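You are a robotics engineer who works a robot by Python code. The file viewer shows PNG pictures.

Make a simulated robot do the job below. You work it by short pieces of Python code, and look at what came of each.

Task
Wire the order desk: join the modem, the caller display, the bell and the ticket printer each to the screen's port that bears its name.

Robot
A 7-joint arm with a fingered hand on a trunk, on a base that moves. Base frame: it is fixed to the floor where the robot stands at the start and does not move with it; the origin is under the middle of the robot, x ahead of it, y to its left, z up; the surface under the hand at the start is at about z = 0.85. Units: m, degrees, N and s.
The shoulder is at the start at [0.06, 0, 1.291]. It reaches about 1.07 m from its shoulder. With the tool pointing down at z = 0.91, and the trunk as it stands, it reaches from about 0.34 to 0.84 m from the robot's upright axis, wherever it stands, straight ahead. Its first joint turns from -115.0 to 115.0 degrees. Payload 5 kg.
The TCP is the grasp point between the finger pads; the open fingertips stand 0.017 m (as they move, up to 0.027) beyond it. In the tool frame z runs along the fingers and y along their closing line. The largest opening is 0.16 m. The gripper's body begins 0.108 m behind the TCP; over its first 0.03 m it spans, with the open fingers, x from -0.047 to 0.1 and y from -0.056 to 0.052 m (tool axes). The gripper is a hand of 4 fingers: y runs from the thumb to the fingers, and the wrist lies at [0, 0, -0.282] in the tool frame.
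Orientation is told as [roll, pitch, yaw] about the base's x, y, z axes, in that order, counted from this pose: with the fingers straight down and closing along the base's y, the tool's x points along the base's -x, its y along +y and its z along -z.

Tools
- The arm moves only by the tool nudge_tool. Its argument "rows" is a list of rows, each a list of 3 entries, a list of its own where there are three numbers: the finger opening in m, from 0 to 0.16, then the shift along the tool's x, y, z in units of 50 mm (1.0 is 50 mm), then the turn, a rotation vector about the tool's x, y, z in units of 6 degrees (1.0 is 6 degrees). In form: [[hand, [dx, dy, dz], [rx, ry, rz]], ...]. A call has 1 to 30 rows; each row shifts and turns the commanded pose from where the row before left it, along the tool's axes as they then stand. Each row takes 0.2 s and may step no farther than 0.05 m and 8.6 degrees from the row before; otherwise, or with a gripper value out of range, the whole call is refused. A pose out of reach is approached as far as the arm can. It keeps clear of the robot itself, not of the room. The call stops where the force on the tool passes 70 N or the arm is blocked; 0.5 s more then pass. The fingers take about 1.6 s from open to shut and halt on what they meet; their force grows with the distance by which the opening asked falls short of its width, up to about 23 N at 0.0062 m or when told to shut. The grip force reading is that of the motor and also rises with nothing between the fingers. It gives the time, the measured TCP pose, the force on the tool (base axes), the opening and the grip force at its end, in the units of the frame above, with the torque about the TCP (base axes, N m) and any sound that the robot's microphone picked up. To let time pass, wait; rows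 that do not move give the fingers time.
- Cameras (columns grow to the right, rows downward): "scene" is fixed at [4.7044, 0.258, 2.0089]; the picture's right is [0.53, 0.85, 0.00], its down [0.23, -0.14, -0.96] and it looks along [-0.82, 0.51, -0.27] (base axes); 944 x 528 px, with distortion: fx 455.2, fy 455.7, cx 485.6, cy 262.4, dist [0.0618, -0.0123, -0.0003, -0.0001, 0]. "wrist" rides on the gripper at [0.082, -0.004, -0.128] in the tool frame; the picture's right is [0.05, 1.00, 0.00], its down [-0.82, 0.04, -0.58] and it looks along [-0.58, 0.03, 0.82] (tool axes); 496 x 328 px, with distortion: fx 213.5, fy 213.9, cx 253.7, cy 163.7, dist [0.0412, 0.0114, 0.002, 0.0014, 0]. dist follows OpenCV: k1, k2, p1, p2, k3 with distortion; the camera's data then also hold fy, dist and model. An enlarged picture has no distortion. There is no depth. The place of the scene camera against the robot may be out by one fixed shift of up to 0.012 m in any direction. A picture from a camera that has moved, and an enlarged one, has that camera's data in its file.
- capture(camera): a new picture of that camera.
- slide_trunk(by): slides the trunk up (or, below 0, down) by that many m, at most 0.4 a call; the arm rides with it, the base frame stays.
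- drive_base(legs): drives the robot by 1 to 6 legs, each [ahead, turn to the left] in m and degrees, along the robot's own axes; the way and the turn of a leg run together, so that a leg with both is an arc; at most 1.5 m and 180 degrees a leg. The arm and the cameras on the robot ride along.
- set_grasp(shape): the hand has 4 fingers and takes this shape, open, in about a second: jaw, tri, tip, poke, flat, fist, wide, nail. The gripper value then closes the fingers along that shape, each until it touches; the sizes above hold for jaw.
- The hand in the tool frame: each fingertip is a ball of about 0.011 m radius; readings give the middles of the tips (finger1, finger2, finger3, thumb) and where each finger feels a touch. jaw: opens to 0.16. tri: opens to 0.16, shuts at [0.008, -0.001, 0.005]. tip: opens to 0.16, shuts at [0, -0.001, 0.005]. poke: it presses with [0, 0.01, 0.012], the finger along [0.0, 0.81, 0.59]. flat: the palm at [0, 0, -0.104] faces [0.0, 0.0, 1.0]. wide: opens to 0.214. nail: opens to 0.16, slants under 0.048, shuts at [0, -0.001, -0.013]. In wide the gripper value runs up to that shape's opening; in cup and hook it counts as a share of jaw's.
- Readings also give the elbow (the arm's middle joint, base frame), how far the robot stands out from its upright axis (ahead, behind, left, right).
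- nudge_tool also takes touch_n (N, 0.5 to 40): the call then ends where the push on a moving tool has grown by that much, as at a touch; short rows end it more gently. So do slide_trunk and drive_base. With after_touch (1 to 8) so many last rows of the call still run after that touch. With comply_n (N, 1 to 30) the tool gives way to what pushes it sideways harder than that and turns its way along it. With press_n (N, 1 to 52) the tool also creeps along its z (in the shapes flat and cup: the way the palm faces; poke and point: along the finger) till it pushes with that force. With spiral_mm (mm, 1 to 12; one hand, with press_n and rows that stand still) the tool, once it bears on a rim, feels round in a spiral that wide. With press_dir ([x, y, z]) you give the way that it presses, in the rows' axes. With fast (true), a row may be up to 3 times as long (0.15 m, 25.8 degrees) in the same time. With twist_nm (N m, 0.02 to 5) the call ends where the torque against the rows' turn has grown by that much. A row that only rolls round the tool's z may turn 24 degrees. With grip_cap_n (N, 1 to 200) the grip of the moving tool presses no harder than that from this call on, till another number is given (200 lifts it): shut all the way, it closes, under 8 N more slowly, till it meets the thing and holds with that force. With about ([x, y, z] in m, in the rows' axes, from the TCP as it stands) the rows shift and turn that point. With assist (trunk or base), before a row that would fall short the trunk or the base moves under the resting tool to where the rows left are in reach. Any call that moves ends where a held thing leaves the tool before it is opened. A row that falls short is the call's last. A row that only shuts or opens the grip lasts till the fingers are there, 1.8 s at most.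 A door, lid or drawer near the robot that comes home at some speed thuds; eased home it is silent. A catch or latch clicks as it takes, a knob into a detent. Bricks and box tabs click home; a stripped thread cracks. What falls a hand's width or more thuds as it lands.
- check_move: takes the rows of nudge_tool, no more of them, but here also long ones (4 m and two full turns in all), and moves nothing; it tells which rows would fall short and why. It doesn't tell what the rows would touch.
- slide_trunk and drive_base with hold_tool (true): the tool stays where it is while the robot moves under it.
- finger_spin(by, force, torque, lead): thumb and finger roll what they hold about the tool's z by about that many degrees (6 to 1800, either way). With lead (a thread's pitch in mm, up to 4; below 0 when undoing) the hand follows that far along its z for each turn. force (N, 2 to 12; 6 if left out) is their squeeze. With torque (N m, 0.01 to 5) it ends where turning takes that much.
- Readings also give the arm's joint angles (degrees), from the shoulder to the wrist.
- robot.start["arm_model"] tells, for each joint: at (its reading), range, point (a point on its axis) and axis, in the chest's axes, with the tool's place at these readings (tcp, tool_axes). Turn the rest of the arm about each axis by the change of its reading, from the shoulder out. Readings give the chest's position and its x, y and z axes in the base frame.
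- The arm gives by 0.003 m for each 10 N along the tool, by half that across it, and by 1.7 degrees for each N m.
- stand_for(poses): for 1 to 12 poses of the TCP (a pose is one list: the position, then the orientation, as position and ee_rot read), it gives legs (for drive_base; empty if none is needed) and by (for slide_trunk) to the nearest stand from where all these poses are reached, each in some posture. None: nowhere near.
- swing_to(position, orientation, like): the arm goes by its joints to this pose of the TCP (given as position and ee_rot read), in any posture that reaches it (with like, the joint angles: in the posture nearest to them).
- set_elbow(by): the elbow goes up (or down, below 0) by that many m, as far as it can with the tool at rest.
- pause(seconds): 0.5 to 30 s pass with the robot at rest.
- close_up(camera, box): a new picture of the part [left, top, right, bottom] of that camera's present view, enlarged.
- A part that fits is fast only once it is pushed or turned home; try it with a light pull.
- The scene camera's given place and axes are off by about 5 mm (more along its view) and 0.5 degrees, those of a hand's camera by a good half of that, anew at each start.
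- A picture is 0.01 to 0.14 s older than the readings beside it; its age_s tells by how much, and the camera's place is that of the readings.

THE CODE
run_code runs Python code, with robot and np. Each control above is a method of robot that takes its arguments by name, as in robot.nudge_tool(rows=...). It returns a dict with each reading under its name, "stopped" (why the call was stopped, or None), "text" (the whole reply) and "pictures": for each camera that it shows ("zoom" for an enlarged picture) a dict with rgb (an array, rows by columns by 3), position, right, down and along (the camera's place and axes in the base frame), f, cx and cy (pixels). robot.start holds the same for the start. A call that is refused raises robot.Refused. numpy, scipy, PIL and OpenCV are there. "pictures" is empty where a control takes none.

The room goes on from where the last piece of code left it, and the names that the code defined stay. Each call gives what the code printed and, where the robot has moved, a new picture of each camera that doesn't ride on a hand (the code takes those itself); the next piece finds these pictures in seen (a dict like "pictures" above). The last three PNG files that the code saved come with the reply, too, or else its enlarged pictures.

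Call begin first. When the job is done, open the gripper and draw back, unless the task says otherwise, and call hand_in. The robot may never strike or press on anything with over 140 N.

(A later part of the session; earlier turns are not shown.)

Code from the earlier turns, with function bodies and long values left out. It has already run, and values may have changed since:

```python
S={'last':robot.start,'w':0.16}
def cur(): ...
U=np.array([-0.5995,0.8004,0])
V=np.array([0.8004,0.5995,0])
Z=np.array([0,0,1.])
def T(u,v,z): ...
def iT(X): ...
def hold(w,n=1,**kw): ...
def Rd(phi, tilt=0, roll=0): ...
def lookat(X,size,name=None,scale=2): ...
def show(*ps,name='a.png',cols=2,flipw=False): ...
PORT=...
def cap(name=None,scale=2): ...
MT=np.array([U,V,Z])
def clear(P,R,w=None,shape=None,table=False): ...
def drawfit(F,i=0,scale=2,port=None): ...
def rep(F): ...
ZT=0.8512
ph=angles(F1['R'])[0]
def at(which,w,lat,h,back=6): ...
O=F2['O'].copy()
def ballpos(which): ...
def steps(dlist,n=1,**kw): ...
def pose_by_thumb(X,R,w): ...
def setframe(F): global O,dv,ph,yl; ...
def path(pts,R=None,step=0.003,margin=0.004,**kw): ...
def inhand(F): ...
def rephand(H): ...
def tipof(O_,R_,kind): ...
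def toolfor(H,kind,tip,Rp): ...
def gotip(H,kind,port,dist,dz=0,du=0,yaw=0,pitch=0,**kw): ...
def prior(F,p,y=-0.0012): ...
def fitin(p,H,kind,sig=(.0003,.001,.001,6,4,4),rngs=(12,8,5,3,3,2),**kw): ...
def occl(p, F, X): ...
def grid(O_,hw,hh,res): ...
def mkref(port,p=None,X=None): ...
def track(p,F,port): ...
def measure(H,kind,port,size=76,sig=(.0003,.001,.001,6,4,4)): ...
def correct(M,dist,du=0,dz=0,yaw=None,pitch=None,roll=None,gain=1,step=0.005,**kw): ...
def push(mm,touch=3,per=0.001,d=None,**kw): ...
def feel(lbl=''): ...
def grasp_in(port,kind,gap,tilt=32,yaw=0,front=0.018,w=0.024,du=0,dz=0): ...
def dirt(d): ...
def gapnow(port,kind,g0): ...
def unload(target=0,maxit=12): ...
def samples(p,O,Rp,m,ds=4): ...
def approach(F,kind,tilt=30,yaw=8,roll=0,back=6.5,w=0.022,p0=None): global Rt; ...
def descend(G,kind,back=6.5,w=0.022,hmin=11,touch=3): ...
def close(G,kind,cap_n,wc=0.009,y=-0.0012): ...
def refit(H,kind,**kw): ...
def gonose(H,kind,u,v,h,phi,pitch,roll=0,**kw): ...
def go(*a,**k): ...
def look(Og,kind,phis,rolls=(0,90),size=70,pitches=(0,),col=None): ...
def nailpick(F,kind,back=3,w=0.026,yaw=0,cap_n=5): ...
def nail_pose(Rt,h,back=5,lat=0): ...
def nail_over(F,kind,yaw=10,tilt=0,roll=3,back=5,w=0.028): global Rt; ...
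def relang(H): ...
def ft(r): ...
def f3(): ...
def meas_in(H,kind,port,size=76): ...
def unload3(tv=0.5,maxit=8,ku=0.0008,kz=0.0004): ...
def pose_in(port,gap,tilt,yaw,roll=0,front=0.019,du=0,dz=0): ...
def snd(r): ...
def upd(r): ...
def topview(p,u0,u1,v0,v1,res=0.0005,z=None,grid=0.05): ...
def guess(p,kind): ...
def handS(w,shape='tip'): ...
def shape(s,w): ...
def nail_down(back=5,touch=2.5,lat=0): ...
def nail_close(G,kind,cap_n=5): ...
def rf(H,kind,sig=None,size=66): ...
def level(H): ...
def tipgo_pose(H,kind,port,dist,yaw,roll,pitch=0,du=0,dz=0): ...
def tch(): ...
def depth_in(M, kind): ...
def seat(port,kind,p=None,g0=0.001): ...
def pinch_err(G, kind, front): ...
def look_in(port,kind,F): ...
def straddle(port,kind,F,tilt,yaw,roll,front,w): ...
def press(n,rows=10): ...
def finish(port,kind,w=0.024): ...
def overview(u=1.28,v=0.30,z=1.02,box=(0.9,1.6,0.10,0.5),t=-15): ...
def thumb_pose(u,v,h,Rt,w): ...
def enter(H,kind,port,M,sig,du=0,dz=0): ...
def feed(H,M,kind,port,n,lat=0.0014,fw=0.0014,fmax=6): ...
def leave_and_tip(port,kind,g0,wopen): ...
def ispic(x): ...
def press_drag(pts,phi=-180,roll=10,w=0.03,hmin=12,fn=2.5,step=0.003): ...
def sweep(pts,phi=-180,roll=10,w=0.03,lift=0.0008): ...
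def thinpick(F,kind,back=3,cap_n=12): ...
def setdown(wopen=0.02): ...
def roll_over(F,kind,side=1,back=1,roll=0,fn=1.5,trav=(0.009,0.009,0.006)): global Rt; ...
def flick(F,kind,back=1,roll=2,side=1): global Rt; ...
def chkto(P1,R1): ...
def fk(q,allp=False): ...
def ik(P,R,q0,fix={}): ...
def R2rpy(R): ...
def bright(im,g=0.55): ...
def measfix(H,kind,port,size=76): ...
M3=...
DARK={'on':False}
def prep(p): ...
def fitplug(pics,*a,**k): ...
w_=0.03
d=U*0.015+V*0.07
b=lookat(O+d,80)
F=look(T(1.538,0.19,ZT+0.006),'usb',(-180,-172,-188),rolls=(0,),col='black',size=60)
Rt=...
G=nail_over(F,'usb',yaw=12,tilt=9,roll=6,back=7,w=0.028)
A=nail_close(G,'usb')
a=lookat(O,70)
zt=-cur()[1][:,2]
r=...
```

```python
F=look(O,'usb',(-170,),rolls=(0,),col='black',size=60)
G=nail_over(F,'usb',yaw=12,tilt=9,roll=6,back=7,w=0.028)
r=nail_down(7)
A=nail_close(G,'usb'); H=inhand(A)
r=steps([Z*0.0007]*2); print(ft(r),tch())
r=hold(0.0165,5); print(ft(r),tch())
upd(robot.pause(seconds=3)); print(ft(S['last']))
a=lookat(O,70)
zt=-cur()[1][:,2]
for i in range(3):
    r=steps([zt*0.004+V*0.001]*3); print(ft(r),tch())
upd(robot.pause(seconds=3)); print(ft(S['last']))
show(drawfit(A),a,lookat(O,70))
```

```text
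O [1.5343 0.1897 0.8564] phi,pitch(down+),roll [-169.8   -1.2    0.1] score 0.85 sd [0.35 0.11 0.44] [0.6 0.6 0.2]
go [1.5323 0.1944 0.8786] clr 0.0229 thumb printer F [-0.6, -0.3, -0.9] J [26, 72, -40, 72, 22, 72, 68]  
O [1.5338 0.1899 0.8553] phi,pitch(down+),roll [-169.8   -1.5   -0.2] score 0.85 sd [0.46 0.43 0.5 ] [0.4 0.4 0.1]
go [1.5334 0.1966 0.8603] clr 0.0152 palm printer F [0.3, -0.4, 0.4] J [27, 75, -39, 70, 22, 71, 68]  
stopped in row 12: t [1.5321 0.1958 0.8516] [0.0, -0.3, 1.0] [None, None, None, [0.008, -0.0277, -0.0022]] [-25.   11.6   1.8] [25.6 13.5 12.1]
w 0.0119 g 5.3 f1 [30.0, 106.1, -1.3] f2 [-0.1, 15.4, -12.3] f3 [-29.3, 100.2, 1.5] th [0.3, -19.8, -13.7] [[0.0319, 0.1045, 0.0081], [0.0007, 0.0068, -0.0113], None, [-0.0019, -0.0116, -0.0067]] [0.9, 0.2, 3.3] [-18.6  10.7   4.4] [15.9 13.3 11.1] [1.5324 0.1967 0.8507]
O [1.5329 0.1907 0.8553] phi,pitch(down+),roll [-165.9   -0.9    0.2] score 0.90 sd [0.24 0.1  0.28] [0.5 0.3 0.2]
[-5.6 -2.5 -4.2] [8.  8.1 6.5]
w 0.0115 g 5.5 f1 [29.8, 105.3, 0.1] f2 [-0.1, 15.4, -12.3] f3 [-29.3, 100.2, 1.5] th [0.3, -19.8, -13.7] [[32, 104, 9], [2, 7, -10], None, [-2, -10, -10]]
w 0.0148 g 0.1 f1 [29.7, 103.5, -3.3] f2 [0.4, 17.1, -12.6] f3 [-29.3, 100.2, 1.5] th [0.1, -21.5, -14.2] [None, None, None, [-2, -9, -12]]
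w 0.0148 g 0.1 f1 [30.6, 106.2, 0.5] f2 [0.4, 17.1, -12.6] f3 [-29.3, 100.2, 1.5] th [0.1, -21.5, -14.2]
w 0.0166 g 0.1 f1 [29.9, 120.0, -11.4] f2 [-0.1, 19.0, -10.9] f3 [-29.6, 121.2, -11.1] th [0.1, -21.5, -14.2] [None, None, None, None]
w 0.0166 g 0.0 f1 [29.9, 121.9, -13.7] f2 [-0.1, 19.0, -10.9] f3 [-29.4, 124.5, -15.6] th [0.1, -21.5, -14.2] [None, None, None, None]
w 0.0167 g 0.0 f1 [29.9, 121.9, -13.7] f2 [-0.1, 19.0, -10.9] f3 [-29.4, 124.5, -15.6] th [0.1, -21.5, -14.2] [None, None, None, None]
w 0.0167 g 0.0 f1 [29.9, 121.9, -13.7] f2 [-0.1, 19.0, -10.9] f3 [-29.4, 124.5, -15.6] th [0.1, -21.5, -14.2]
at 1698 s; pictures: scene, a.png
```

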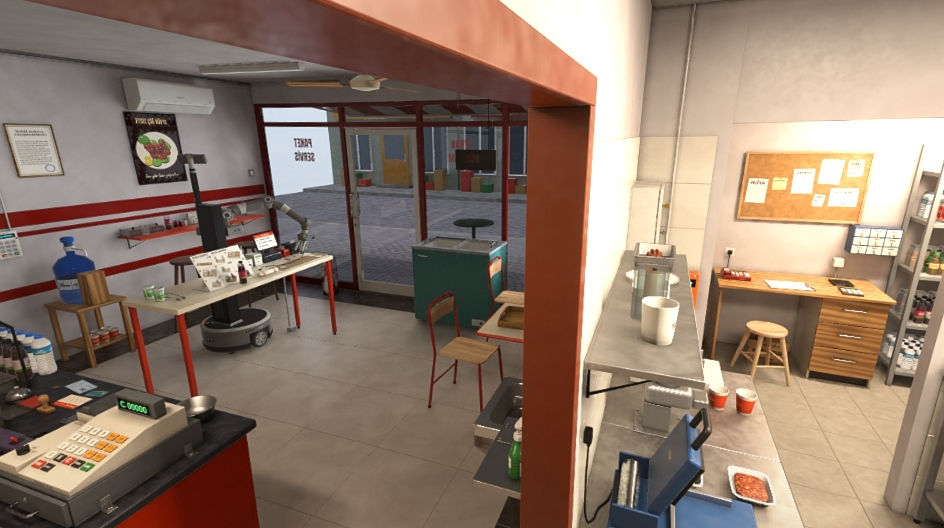

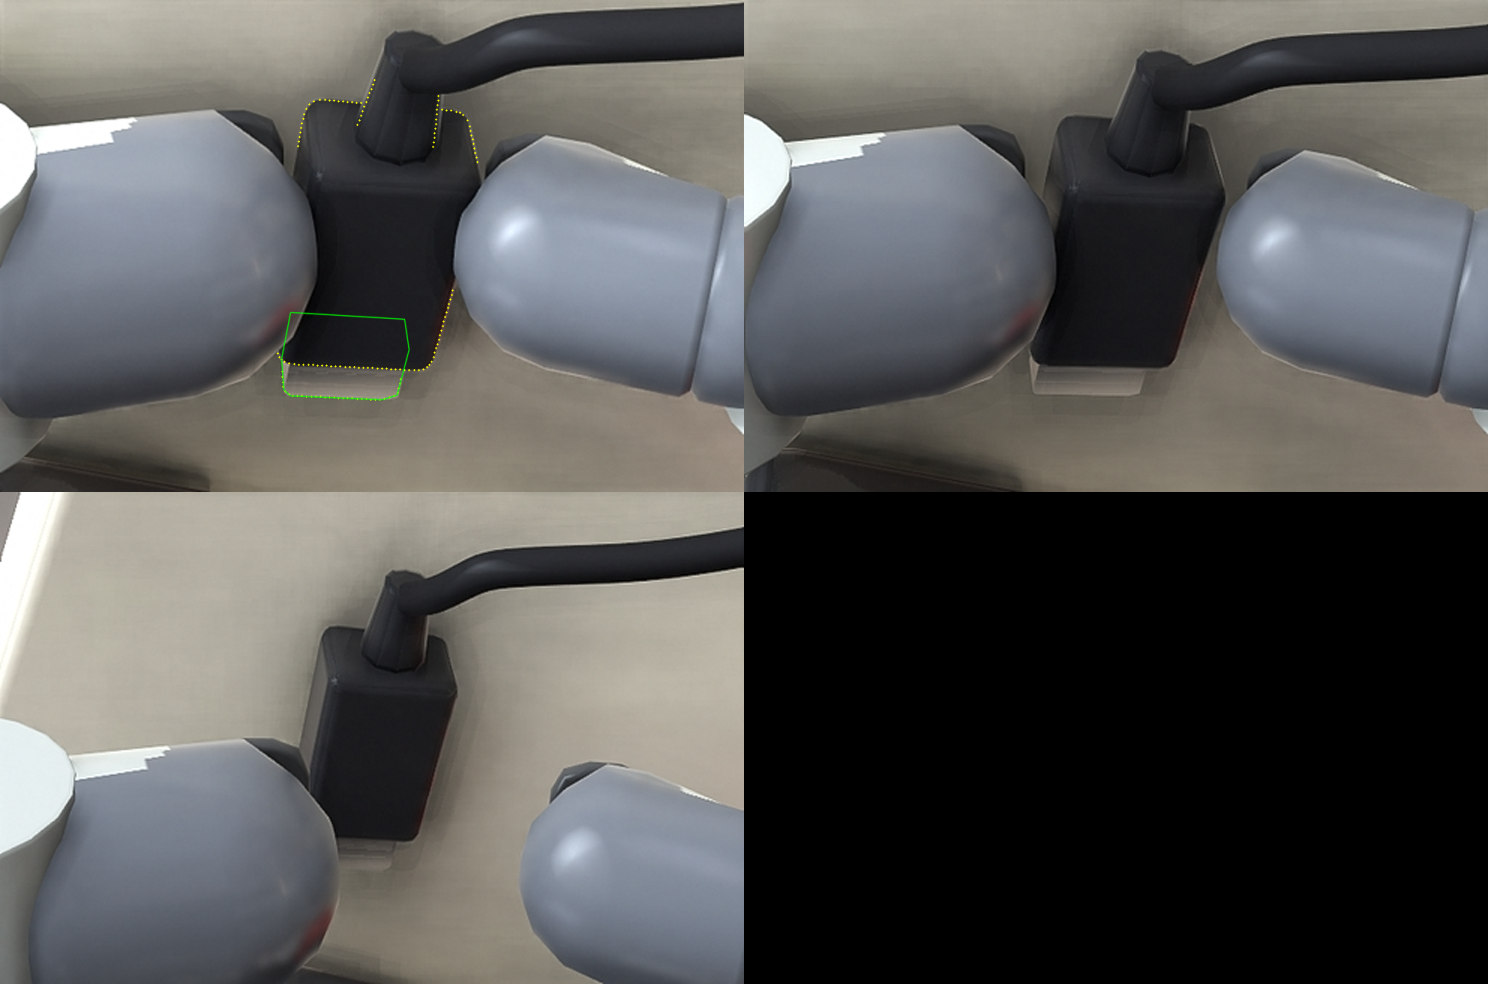

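```python
F=look(O,'usb',(-168,),rolls=(0,),col='black',size=60)
G=nail_over(F,'usb',yaw=12,tilt=9,roll=7,back=7.5,w=0.028)
r=nail_down(7.5)
A=nail_close(G,'usb'); H=inhand(A)
r=steps([Z*0.002+V*0.001]*10); print(ft(r),tch(),r['contact_force'])
r=hold(0,5,grip_cap_n=8); print(ft(r),tch())
r=steps([Z*0.003+V*0.006]*6)
A=rf(H,'usb'); H=inhand(A)
show(drawfit(A),cap())
for yaw in(0,2,4):
    Pq,Rq=tipgo_pose(H,'usb','printer',-0.007,yaw,0,0,du=0.0005); print(yaw,[(float(c[0]),c[1],c[2]) for c in clear(Pq,Rq,table=True)[:4]])
```

```text
O [1.5334 0.1901 0.8555] phi,pitch(down+),roll [-167.9   -1.3   -2.2] score 0.88 sd [0.33 0.1  0.43] [0.6 0.6 0.2]
go [1.5339 0.198  0.8807] clr 0.0224 thumb printer F [1.3, 0.6, -0.5] J [26, 73, -40, 71, 20, 73, 68]  
O [1.5338 0.1902 0.8554] phi,pitch(down+),roll [-168.    -1.4   -2.4] score 0.88 sd [0.46 0.43 0.5 ] [0.4 0.4 0.1]
go [1.5312 0.1976 0.8596] clr 0.0144 palm printer F [-0.1, -0.7, -1.2] J [26, 75, -39, 71, 22, 71, 68]  
stopped in row 11: t [1.5313 0.1951 0.8525] [0.7, -1.0, 1.5] [None, None, None, [0.0084, -0.0274, -0.0017]] [-23.4  12.9   1.2] [24.8 15.2 10.8]
w 0.0118 g 4.7 f1 [30.4, 103.7, -0.7] f2 [0.2, 15.0, -12.0] f3 [-30.0, 100.4, 2.0] th [0.0, -21.0, -14.0] [[0.0322, 0.1028, 0.0095], [0.0005, 0.0053, -0.0093], None, [0.0017, -0.0141, -0.0071]] [0.3, 0.0, 4.2] [-17.5  11.5   0.7] [17.7 13.9  8. ] [1.5296 0.1944 0.8515]
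O [1.532  0.1905 0.8563] phi,pitch(down+),roll [-163.8   -1.4   -0.4] score 0.90 sd [0.23 0.1  0.27] [0.5 0.3 0.2]
[-4.1 -2.6 -4.4] [7.5 7.7 7.6]
w 0.0114 g 4.7 f1 [30.3, 99.0, 2.6] f2 [0.2, 15.0, -12.0] f3 [-30.0, 100.4, 2.0] th [0.0, -21.0, -14.0] [None, [1, 6, -9], None, [-2, -9, -10]] [0.4, -0.3, 0.9]
w 0.0108 g 8.4 f1 [30.0, 95.1, 4.3] f2 [0.0, 14.8, -12.0] f3 [-29.5, 95.4, 3.2] th [0.6, -20.2, -13.5] [None, [2, 7, -10], None, [-2, -10, -10]]
inhand [-3.9 -2.4 -4.4] [5.9 7.7 6. ] 0.88 w 0.0108 g 7.6
0 [(-0.012, 'f3', 'bell'), (0.0003, 'thumb', 'printer'), (0.0104, 'f2', 'printer'), (0.0213, 'f1', 'plug_bell')]
2 [(-0.0096, 'f3', 'bell'), (-0.0014, 'thumb', 'printer'), (0.011, 'f2', 'printer'), (0.0253, 'f1', 'plug_bell')]
4 [(-0.0061, 'f3', 'bell'), (-0.0032, 'thumb', 'printer'), (0.0115, 'f2', 'printer'), (0.0263, 'palm', 'printer')]
at 1712 s; pictures: scene, a.png
```

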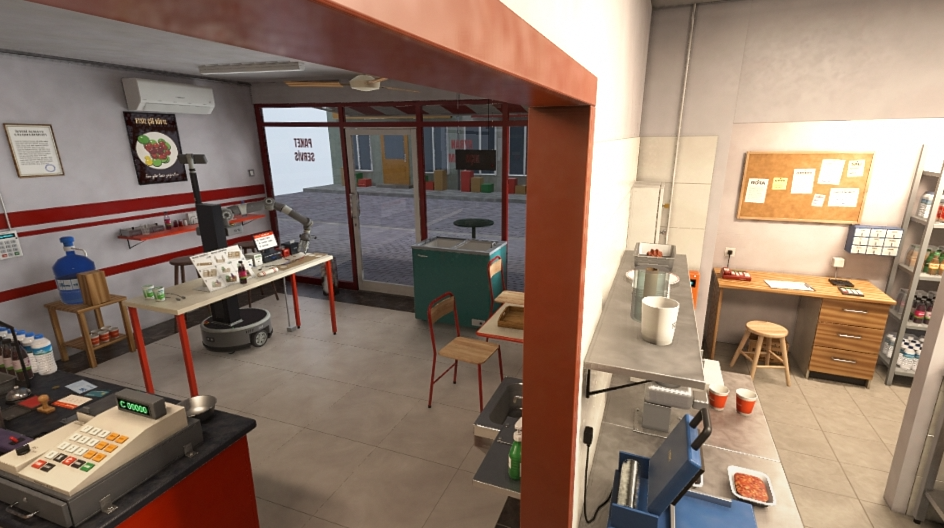

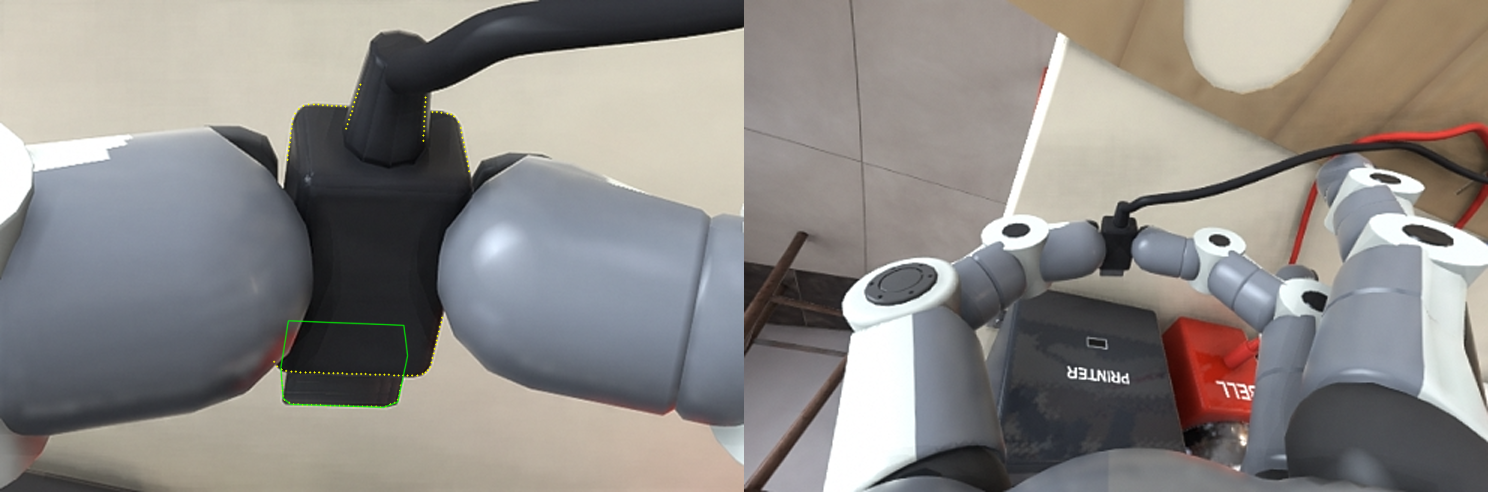

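```python
go(1.53,0.245,0.875,Rd(-176,5,9),step=0.005,ang=2,margin=0.003)
r=steps([-Z*0.001]*26,touch_n=1.5); print(iT(cur()[0]),r['contact_force'],tch())
hold(0.017,4); hold(0.024,4); Pq=cur()[0]+cur()[1]@H[0]; steps([Z*0.007]*6)
F=look(Pq,'usb',(-180,),rolls=(0,),col='black',size=60)
G=nail_over(F,'usb',yaw=12,tilt=9,roll=6,back=8.5,w=0.028)
r=nail_down(8.5)
upd(robot.pause(seconds=0.5)); p=lookat(O,66); A=fitplug([p],O,G['R'],'usb',sig=(.002,.002,.001,4,4,6)); rep(A); print(np.round(inhand(A)[0]*1000,1),relang(inhand(A)))
show(drawfit(G),drawfit(A))
```

```text
go [1.5308 0.2445 0.8745] clr 0.0494 f3 plug_bell F [0.3, 0.0, -0.3] J [29, 78, -44, 62, 23, 77, 84]  
[1.5322 0.2429 0.8512] [0.5, 0.1, 1.3] [None, [1, 5, -9], None, [-2, -11, -9]]
O [1.5347 0.2406 0.856 ] phi,pitch(down+),roll [179.6  -1.3   0.9] score 0.91 sd [0.21 0.06 0.36] [0.5 0.4 0.1]
go [1.5322 0.2454 0.8797] clr 0.0524 f3 plug_bell F [-0.2, 0.0, 0.3] J [33, 78, -41, 59, 20, 81, 75]  
O [1.5348 0.2401 0.8555] phi,pitch(down+),roll [179.5  -1.5   0.6] score 0.90 sd [0.45 0.42 0.49] [0.3 0.3 0.1]
go [1.5321 0.2483 0.8603] clr 0.057 f3 plug_bell F [0.4, -0.4, 0.2] J [34, 80, -40, 58, 21, 79, 76]  
stopped in row 12: t [1.5326 0.2476 0.8512] [0.3, -0.4, 1.5] [None, None, None, [0.0076, -0.0275, -0.0017]] [-25.1  10.4   3.7] [23.9 12.9 14.8]
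O [1.535  0.239  0.8553] phi,pitch(down+),roll [179.6  -1.3   0.6] score 0.76 sd [0.21 0.08 0.25] [0.4 0.3 0.2]
[-8.  -2.9 -2.7] [11.3  7.5  5.5]
at 1730 s; pictures: scene, a.png
```

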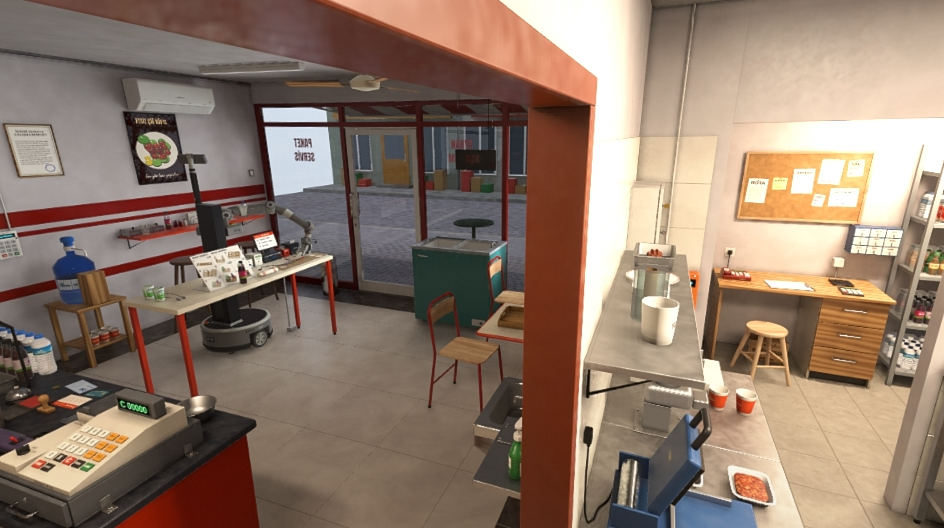

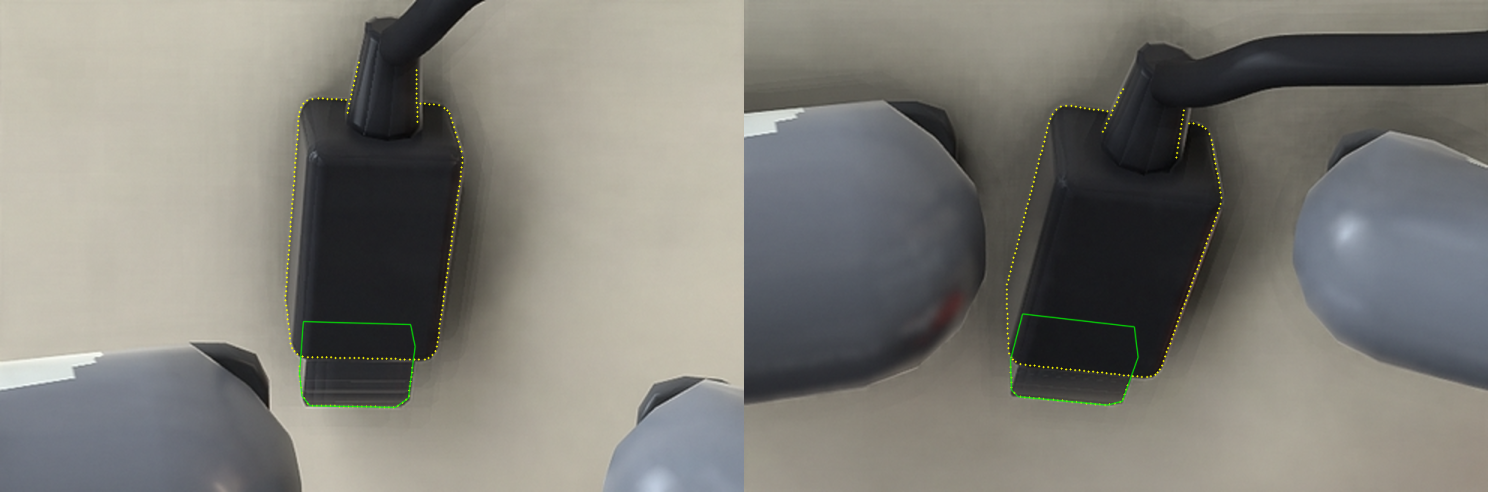

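```python
A=nail_close(G,'usb'); H=inhand(A)
r=steps([Z*0.002]*10); print(ft(r),tch(),r['contact_force'])
r=hold(0,5,grip_cap_n=8); print(ft(r),tch())
r=steps([Z*0.003]*6)
A=rf(H,'usb'); H=inhand(A)
show(drawfit(A),cap())
for yaw in(0,2,4):
    Pq,Rq=tipgo_pose(H,'usb','printer',-0.007,yaw,0,0,du=0.0005); print(yaw,[(float(c[0]),c[1],c[2]) for c in clear(Pq,Rq,table=True)[:4]])
```

```text
w 0.0119 g 4.7 f1 [29.8, 108.7, -3.0] f2 [-0.6, 14.7, -12.1] f3 [-29.7, 100.2, 1.2] th [0.3, -21.0, -14.2] [[0.0333, 0.1078, 0.0067], [0.0016, 0.0054, -0.0109], None, [-0.0018, -0.0119, -0.0096]] [1.5, -1.3, 2.8] [-19.3  11.3   5. ] [15.9 13.3 10.9] [1.5316 0.2472 0.8509]
O [1.5338 0.2402 0.8558] phi,pitch(down+),roll [-176.5   -1.3    1.4] score 0.86 sd [0.24 0.09 0.28] [0.5 0.3 0.2]
[-7.5 -3.4 -3.7] [7.2 7.2 5.4]
w 0.0116 g 4.6 f1 [29.3, 101.3, 0.3] f2 [-0.6, 14.7, -12.1] f3 [-29.7, 100.2, 1.2] th [0.3, -21.0, -14.2] [None, [1, 5, -11], None, [-1, -11, -10]] [0.7, -0.1, -0.2]
w 0.0104 g 7.8 f1 [29.1, 94.9, 5.5] f2 [-0.6, 14.7, -12.1] f3 [-29.6, 96.4, 3.8] th [0.7, -20.7, -13.2] [None, [1, 6, -11], None, [-1, -10, -12]]
inhand [-7.  -3.2 -3.8] [7.  7.7 5.2] 0.90 w 0.0104 g 7.9
0 [(-0.008, 'f3', 'bell'), (0.0027, 'thumb', 'printer'), (0.0139, 'f2', 'printer'), (0.0258, 'f1', 'plug_bell')]
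2 [(-0.0045, 'f3', 'bell'), (0.001, 'thumb', 'printer'), (0.0146, 'f2', 'printer'), (0.0273, 'f1', 'table')]
4 [(-0.0011, 'f3', 'bell'), (-0.0008, 'thumb', 'printer'), (0.0151, 'f2', 'printer'), (0.0273, 'f1', 'table')]
at 1738 s; pictures: scene, a.png
```

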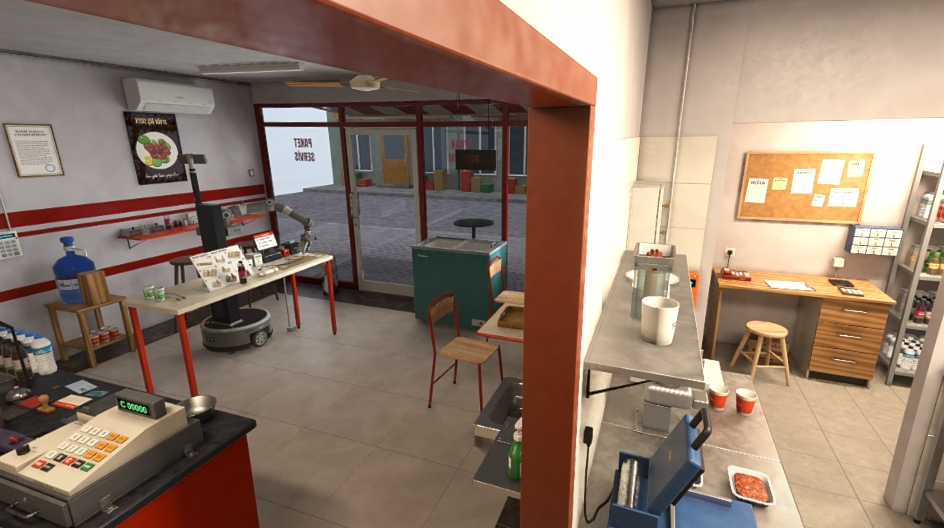

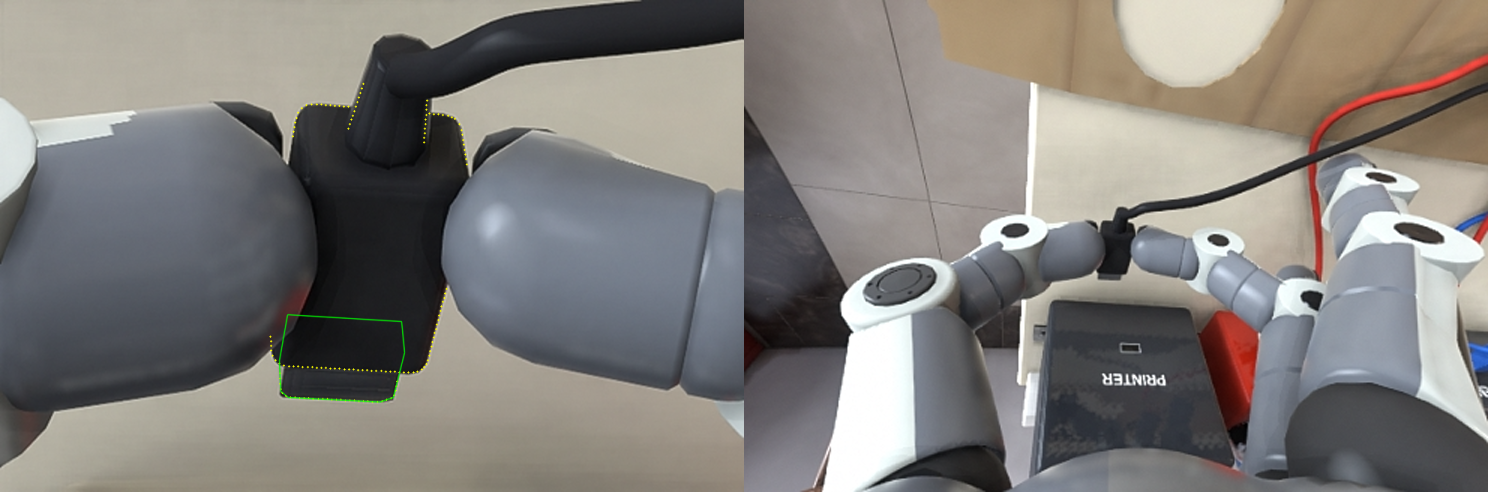

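```python
PORT['printer']=[1.5028,0.1467,0.8906]
Pq,Rq=tipgo_pose(H,'usb','printer',0.022,4,1.5)
go(*iT(Pq),Rq,step=0.006,ang=2,margin=0.001)
M=measfix(H,'usb','printer',90)
correct(M,0.008,yaw=4,pitch=0,roll=1.5,touch_n=3,step=0.002); M=measfix(H,'usb','printer'); im1=M['im']
correct(M,0.0025,touch_n=3,step=0.002); M=measfix(H,'usb','printer'); print(tch(),f3())
show(bright(im1),bright(M['im']),bright(lookat(M['tip'],36)['rgb']))
```

```text
go [1.5021 0.1983 0.8853] clr 0.0029 f3 plug_bell F [-0.3, 0.3, -0.4] J [27, 70, -41, 77, 25, 70, 74]  
port [1.5031 0.1467 0.8908] 0.94 | tip-port du,dv,dz mm [ 0.16 23.11 -1.04] | plug [-176.1   -0.2    1.5] 0.75 F [-0.1  0.   0.1] w 0.0104
port [1.5023 0.1467 0.8908] 0.87 | tip-port du,dv,dz mm [-0.22  7.9   0.38] | plug [-176.1   -0.3    1.5] 0.49 F [ 0.2 -0.1  0.6] w 0.0103
port [1.5031 0.1467 0.8918] 0.95 | tip-port du,dv,dz mm [-0.8   1.77 -0.03] | plug [-176.1   -0.3    1.5] 0.50 F [ 0.3 -0.5  0.1] w 0.0103
[None, [1, 6, -10], None, [-1, -9, -10]] f3 uvz [1.4032 0.1653 0.8981] tool [-30.2  94.2   4.5] touch [None, [0.0009, 0.006, -0.0101], None, [-0.001, -0.0093, -0.0103]]
at 1745 s; pictures: scene, a.png
```

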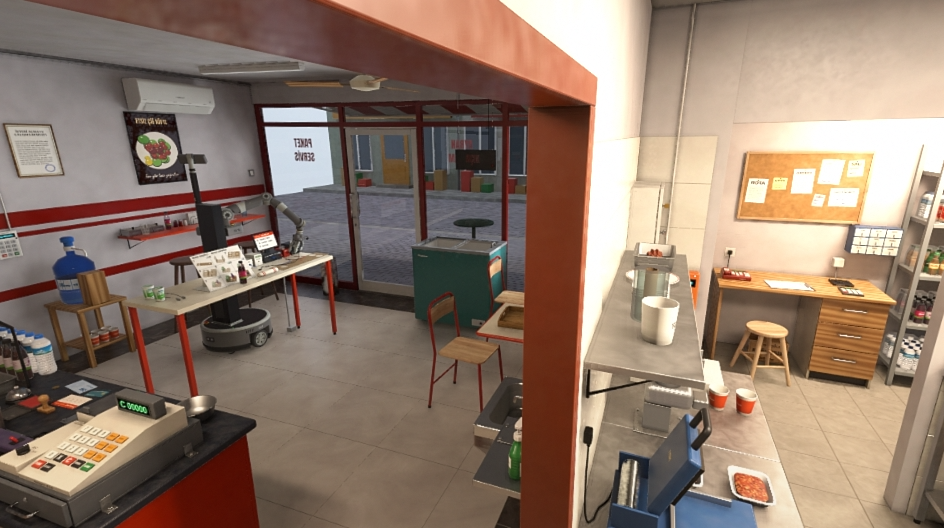

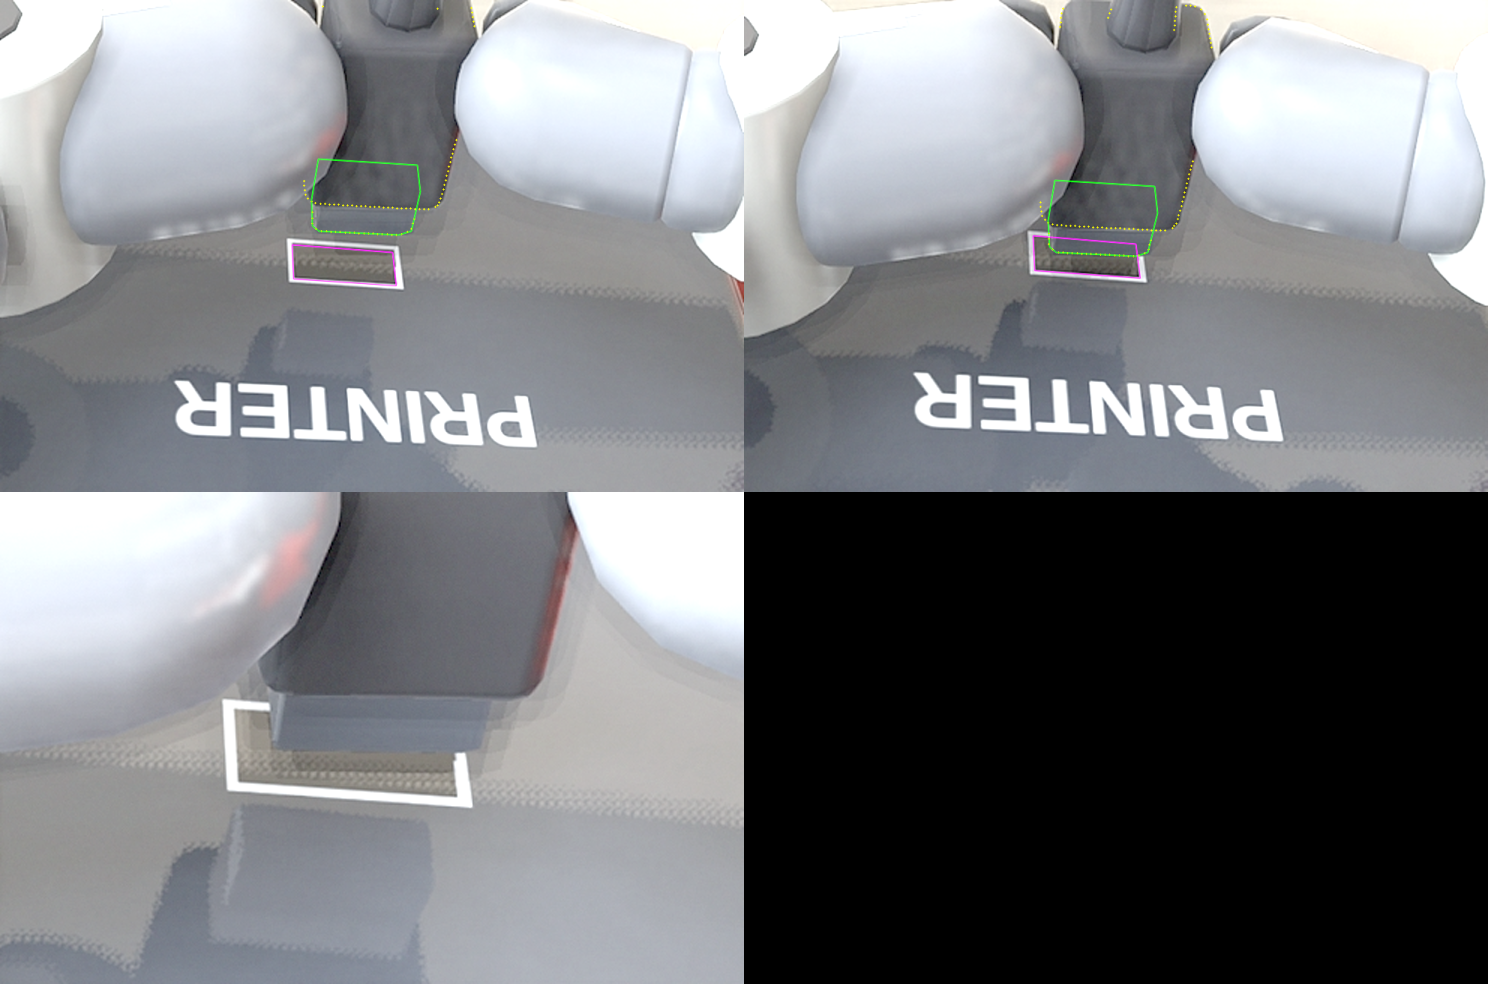

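```python
steps([-Z*0.0009+U*0.0002]*2); upd(robot.pause(seconds=0.5)); M=measfix(H,'usb','printer'); z1=lookat(M['tip'],36)
r=push(8,3); print(tch(),np.round(MT@r['ft_torque'],2),f3())
M2=measfix(H,'usb','printer'); z2=lookat(M2['tip'],36)
DARK['on']=True; M3=meas_in(H,'usb','printer'); depth_in(M3,'usb')
show(bright(z1['rgb']),bright(z2['rgb']),bright(M2['im']),bright(M3['im']))
```

```text
port [1.5025 0.1467 0.8917] 0.94 | tip-port du,dv,dz mm [ 0.34  2.18 -2.18] | plug [-176.1   -0.3    1.6] 0.45 F [ 0.1 -0.  -0.1] w 0.0103
push [ 0.1 -5.4  1.3] F [-0.7  1.8  0. ] stopped in row 8: the force on the tool  | sound: []
[None, [2, 6, -10], None, [-3, -10, -10]] [0.03 0.04 0.  ] f3 uvz [1.4039 0.1604 0.8963] tool [-30.2  94.2   4.5] touch [None, [0.0016, 0.0061, -0.0105], None, [-0.0026, -0.0095, -0.0104]]
port [1.5024 0.1467 0.8918] 0.96 | tip-port du,dv,dz mm [ 0.03 -3.5  -1.74] | plug [-176.2   -0.3    1.5] 0.62 F [-0.1  0.7  0.2] w 0.0103
Traceback (most recent call last):
  File "code235", line 4, in <module>
    DARK['on']=True; M3=meas_in(H,'usb','printer'); depth_in(M3,'usb')
                        ~~~~~~~^^^^^^^^^^^^^^^^^^^
  File "code66", line 30, in fitin
    def fitin(p,H,kind,sig=(.0003,.001,.001,6,4,4),rngs=(12,8,5,3,3,2),**kw): return fitplug([p],p['P']+p['R']@H[0],p['R']@H[1],kind,sig=sig,rngs=rngs,**kw)
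                                                                                     ~~~~~~~^^^^^^^^^^^^^^^^^^^^^^^^^^^^^^^^^^^^^^^^^^^^^^^^^^^^^^^^^^^^^^^^
  File "code222", line 12, in fitplug
    F=_fitplug0([prep(p) for p in pics],*a,**k); F['pics']=pics; return F
                 ~~~~^^^
  File "code222", line 6, in prep
    im=np.asarray(p['rgb']).astype('uint8').copy(); u,v,z=PORT[DARK['port']]; X=T(u,v,z)
                                                               ~~~~^^^^^^^^
KeyError: 'port'
at 1750 s; pictures: scene, 1952_zoom.png, 1953_zoom.png, 1955_zoom.png
```

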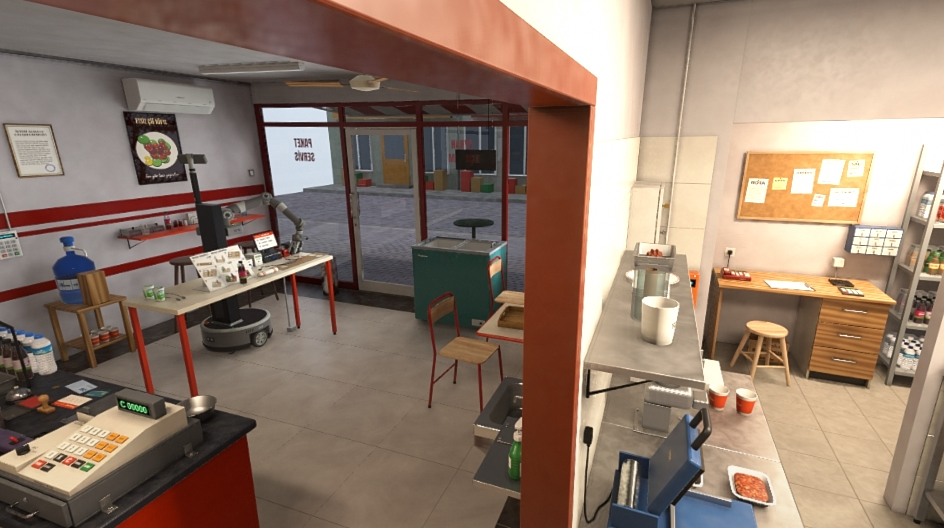

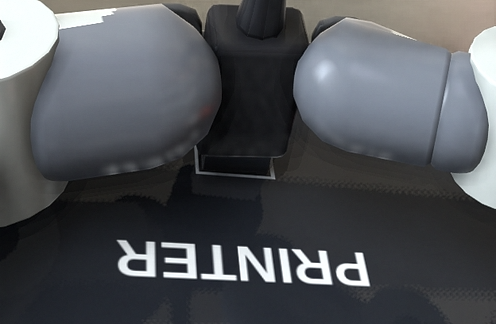

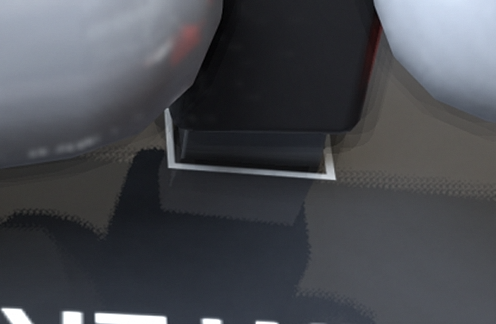

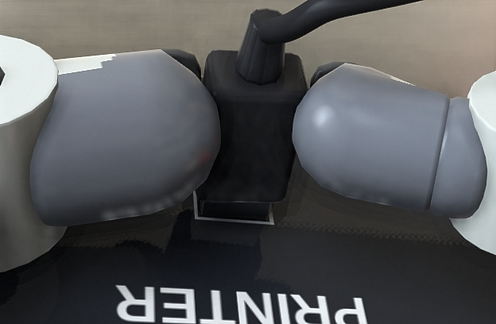

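```python
S['notongue']=False; DARK.update(on=True,port='printer')
M3=meas_in(H,'usb','printer'); depth_in(M3,'usb'); H=inhand(M3); ims=[bright(M3['im'])]
for d in (-U*0.001-V*0.0012, -U*0.0006-V*0.0012, -V*0.001):
    steps([d/2]*2); M3=meas_in(H,'usb','printer'); g=depth_in(M3,'usb'); ims.append(bright(M3['im'])); print(np.round(S['last']['ft_torque'],2),tch())
    if abs(MT@S['last']['mean force']).max()>6: break
show(*ims)
```

```text
tip-port [-0.3 -3.6 -1.1] 0.96 plug [-176.2   -2.2   -2. ] 0.77 inhand [-7.2 -3.  -3.6] [6.8 6.2 8.9] F [-0.1  0.9  0.3] w 0.0103 
  gap 6.5 depth 2.5 rayshift -1.6
tip-port [-0.3 -3.6 -0.8] 0.97 plug [-176.8   -2.3   -1.8] 0.78 inhand [-7.1 -3.  -3.4] [7.3 6.  8.7] F [0.7 3.2 0.3] w 0.0103 
  gap 6.2 depth 2.8 rayshift -1.2
[-0.05  0.01 -0.04] [None, [1, 6, -10], None, [-3, -10, -9]]
tip-port [-0.6 -4.3 -1. ] 0.97 plug [-177.1   -1.7   -1.6] 0.75 inhand [-7.  -3.1 -3.3] [7.7 6.7 8.4] F [1.5 4.6 0.4] w 0.0103 
  gap 5.7 depth 3.3 rayshift -1.6
[-0.02  0.07 -0.03] [None, [1, 6, -10], None, [-3, -11, -9]]
tip-port [-0.7 -4.3 -1.1] 0.97 plug [-177.1   -1.4   -1.6] 0.73 inhand [-6.9 -3.1 -3.3] [7.7 7.  8.4] F [ 1.7  3.6 -0.1] w 0.0103 
  gap 5.8 depth 3.2 rayshift -1.7
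[ 0.    0.01 -0.03] [None, [0, 6, -10], None, [-4, -11, -9]]
at 1754 s; pictures: scene, a.png
```

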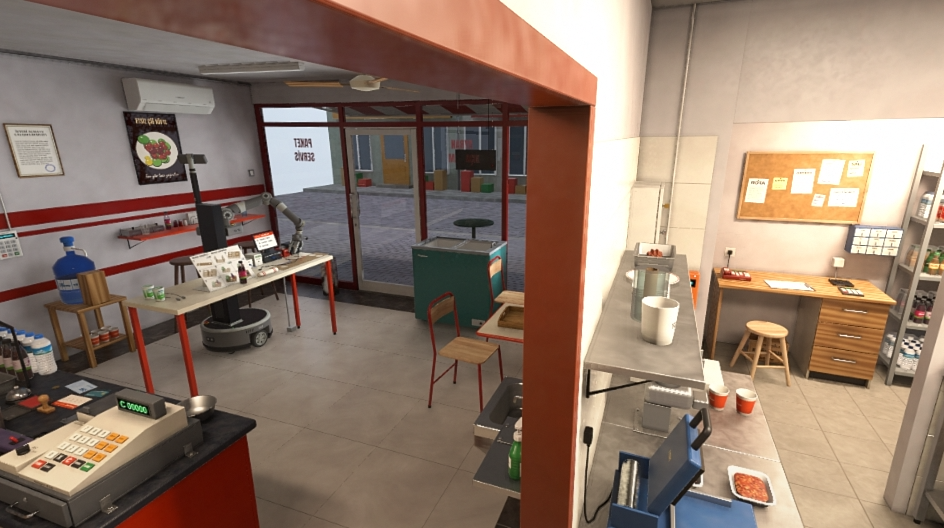

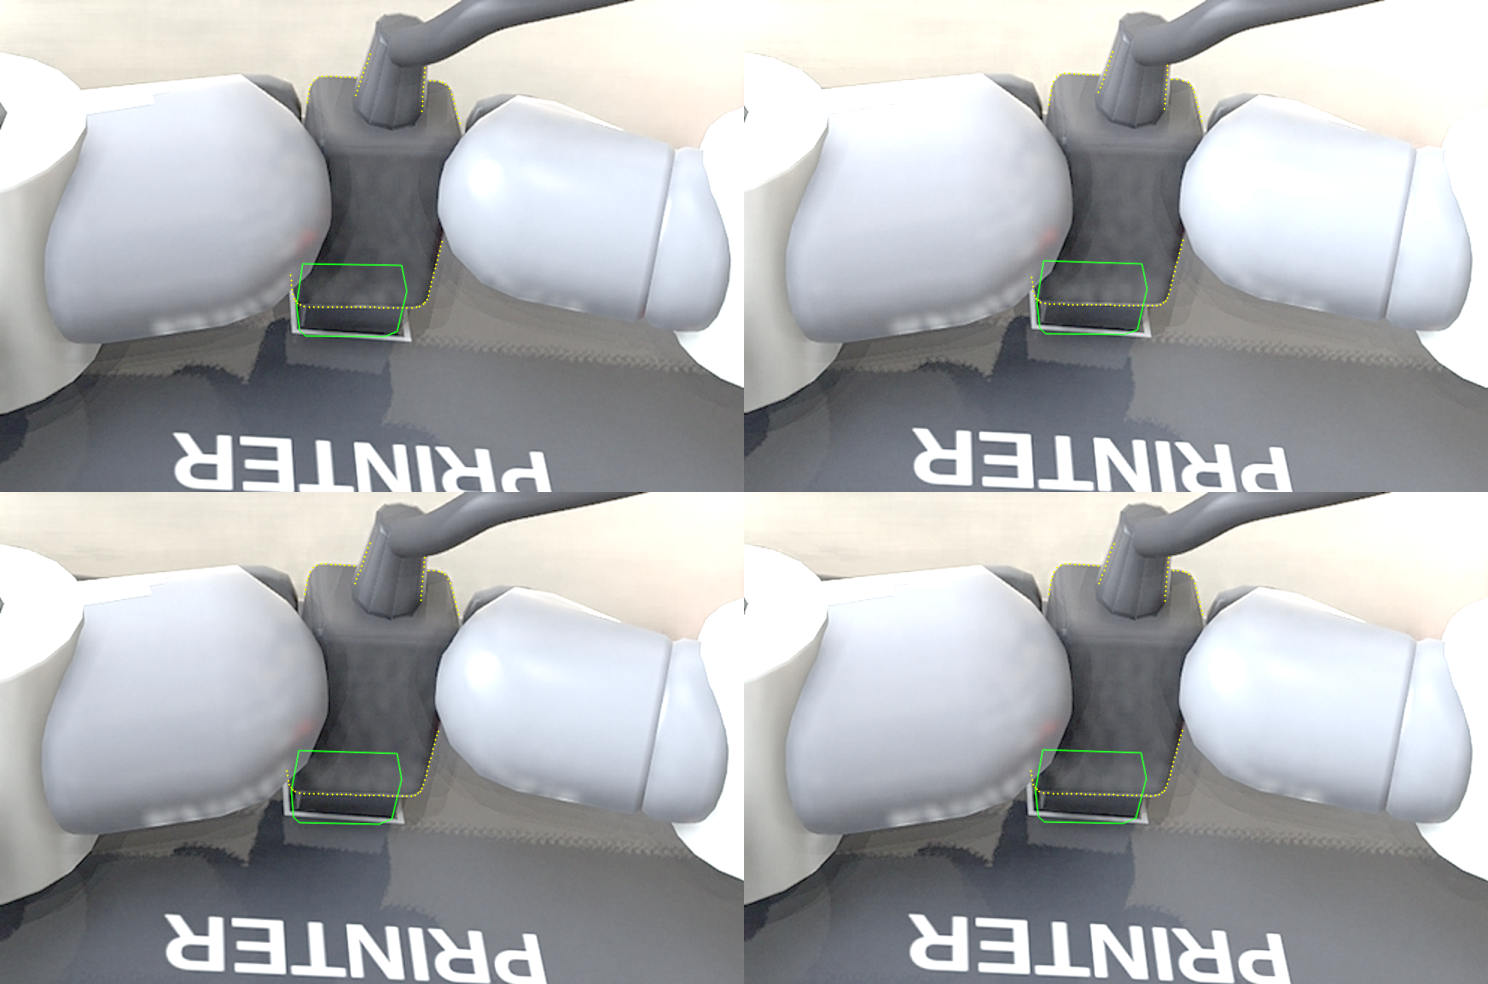

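```python
H=inhand(M3); ims=[]
for d in (-V*0.002+Z*0.0003, -V*0.0015,-V*0.0015):
    steps([d/3]*3); M3=meas_in(H,'usb','printer'); g=depth_in(M3,'usb'); ims.append(bright(M3['im'])); print(np.round(S['last']['ft_torque'],2),tch(),f3())
    if abs(MT@S['last']['mean force']).max()>7.5 or tch()[2] is not None or g<0.0038: break
show(*ims)
```

```text
tip-port [-1.3 -6.8 -2.3] 0.98 plug [-175.6   -1.2   -1.4] 0.81 inhand [-6.4 -3.  -2.9] [6.3 7.  8.2] F [2.8 6.6 1.2] w 0.0104 
  gap 4.4 depth 4.6 rayshift -3.4
[-0.06  0.05 -0.08] [None, [1, 6, -10], None, [-2, -12, -9]] f3 uvz [1.4038 0.1564 0.897 ] tool [-30.2  94.2   4.5] touch [None, [0.0008, 0.0057, -0.01], None, [-0.0015, -0.0116, -0.0089]]
tip-port [-0.  -5.9  3.7] 0.99 plug [-177.2  -13.2    3.9] 0.65 inhand [-5.4 -3.  -3.4] [ 6.6 -5.8  4.3] F [3.4 7.7 0.9] w 0.0105 f3
  gap 1.2 depth 7.8 rayshift 2.6
[-0.04  0.05  0.02] [None, [1, 6, -10], [-40, 93, 5], [-2, -11, -8]] f3 uvz [1.4034 0.1565 0.8972] tool [-30.2  94.2   4.5] touch [None, [0.001, 0.0062, -0.0099], [-0.0403, 0.0929, 0.0052], [-0.0022, -0.0108, -0.0079]]
at 1756 s; pictures: scene, a.png
```

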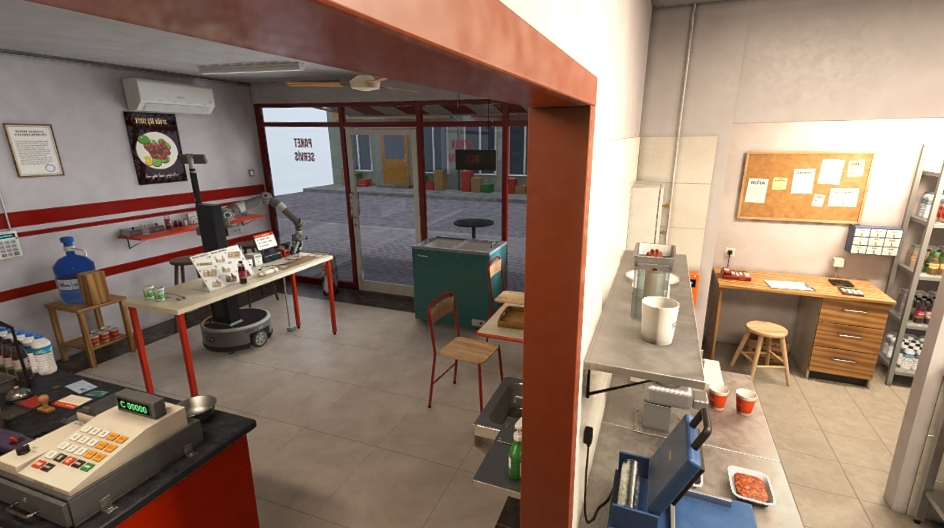

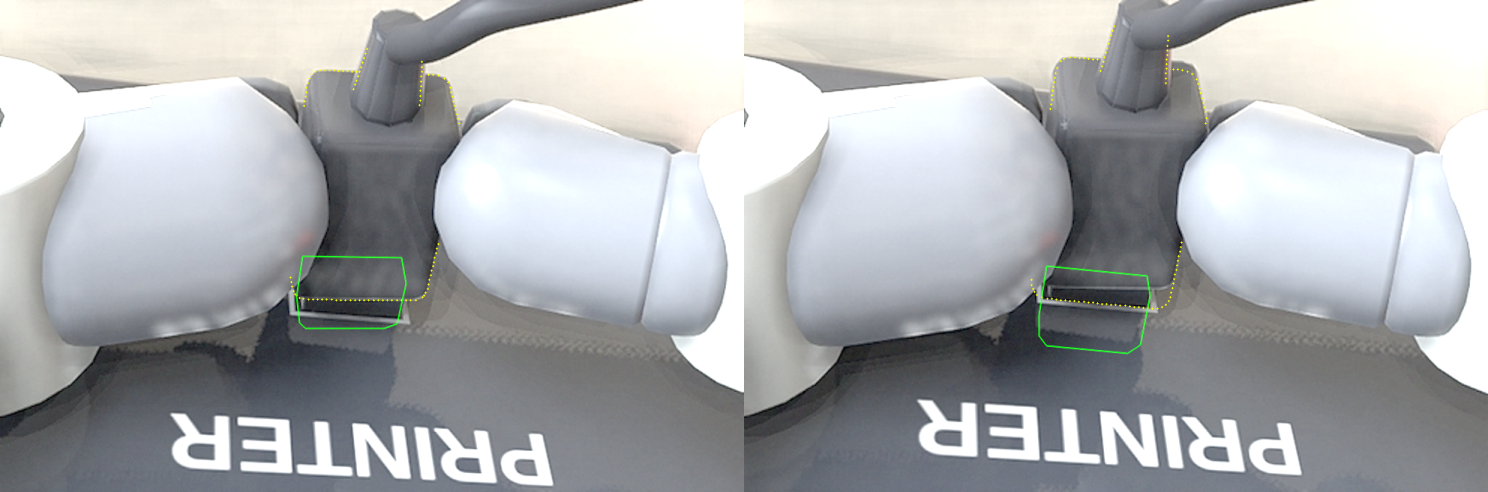

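```python
def quick_leave(w1=0.016,w2=0.0195):
    r=hold(w1,4); print(ft(r),tch())
    R=cur()[1]; zt=-R[:,2]; tl=lambda d:[float(x) for x in R.T@d/0.05]; z3=[0,0,0]
    rows=[[w2,tl(V*0.0006),z3],[w2,tl(V*0.0006+zt*0.001),z3]]+[[w2,tl(zt*0.009+V*0.002),z3]]*4
    S['w']=w2; r=upd(robot.nudge_tool(rows=rows)); print(r['stopped'],ft(r),tch(),np.round(MT@r['contact_force'],1)); return r
unload3(1.5)
quick_leave()
a=lookat(T(*PORT['printer'])+V*0.015,76)
u=PORT['printer'][0]
go(u+0.003,0.23,0.95,Rd(-180,5),margin=0.002,ang=4)
shape('tip',0.05)
go(u,0.212,0.925,Rd(-180,-3),w=0.05,margin=0.003); upd(robot.pause(seconds=0.5))
F=seat('printer','usb',g0=0.004)
show(bright(a['rgb']),bright(F['im']),prep(F['pics'][0]))
```

```text
unload [1.5029 0.1676 0.886 ] [0.4 1.7 0.6]
w 0.0148 g 0.1 f1 [29.1, 94.9, 5.5] f2 [0.5, 15.3, -11.8] f3 [-30.3, 95.2, 4.3] th [-0.3, -23.1, -14.0] [None, None, [-40, 93, 4], None]
None w 0.0198 g 0.2 f1 [30.5, 124.2, -15.5] f2 [-0.2, 20.5, -12.1] f3 [-29.8, 122.3, -12.9] th [0.6, -22.7, -13.5] [None, None, None, None] [-0.5  0.7  0. ]
go [1.5091 0.2312 0.9499] clr 0.0202 thumb printer F [-0.4, 0.0, 0.0] J [29, 64, -43, 80, 29, 71, 77]  
tip 0.0504
go [1.5003 0.2114 0.9247] clr 0.0224 f3 bell F [-0.2, -0.5, 0.2] J [22, 62, -44, 92, 39, 54, 79]  
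printer gap body-face mm 1.53 ray shift -0.2 [-173.7   -6.    -3.6] 0.57 0.98 port [1.5024 0.1467 0.8922]
at 1770 s; pictures: scene, a.png
```

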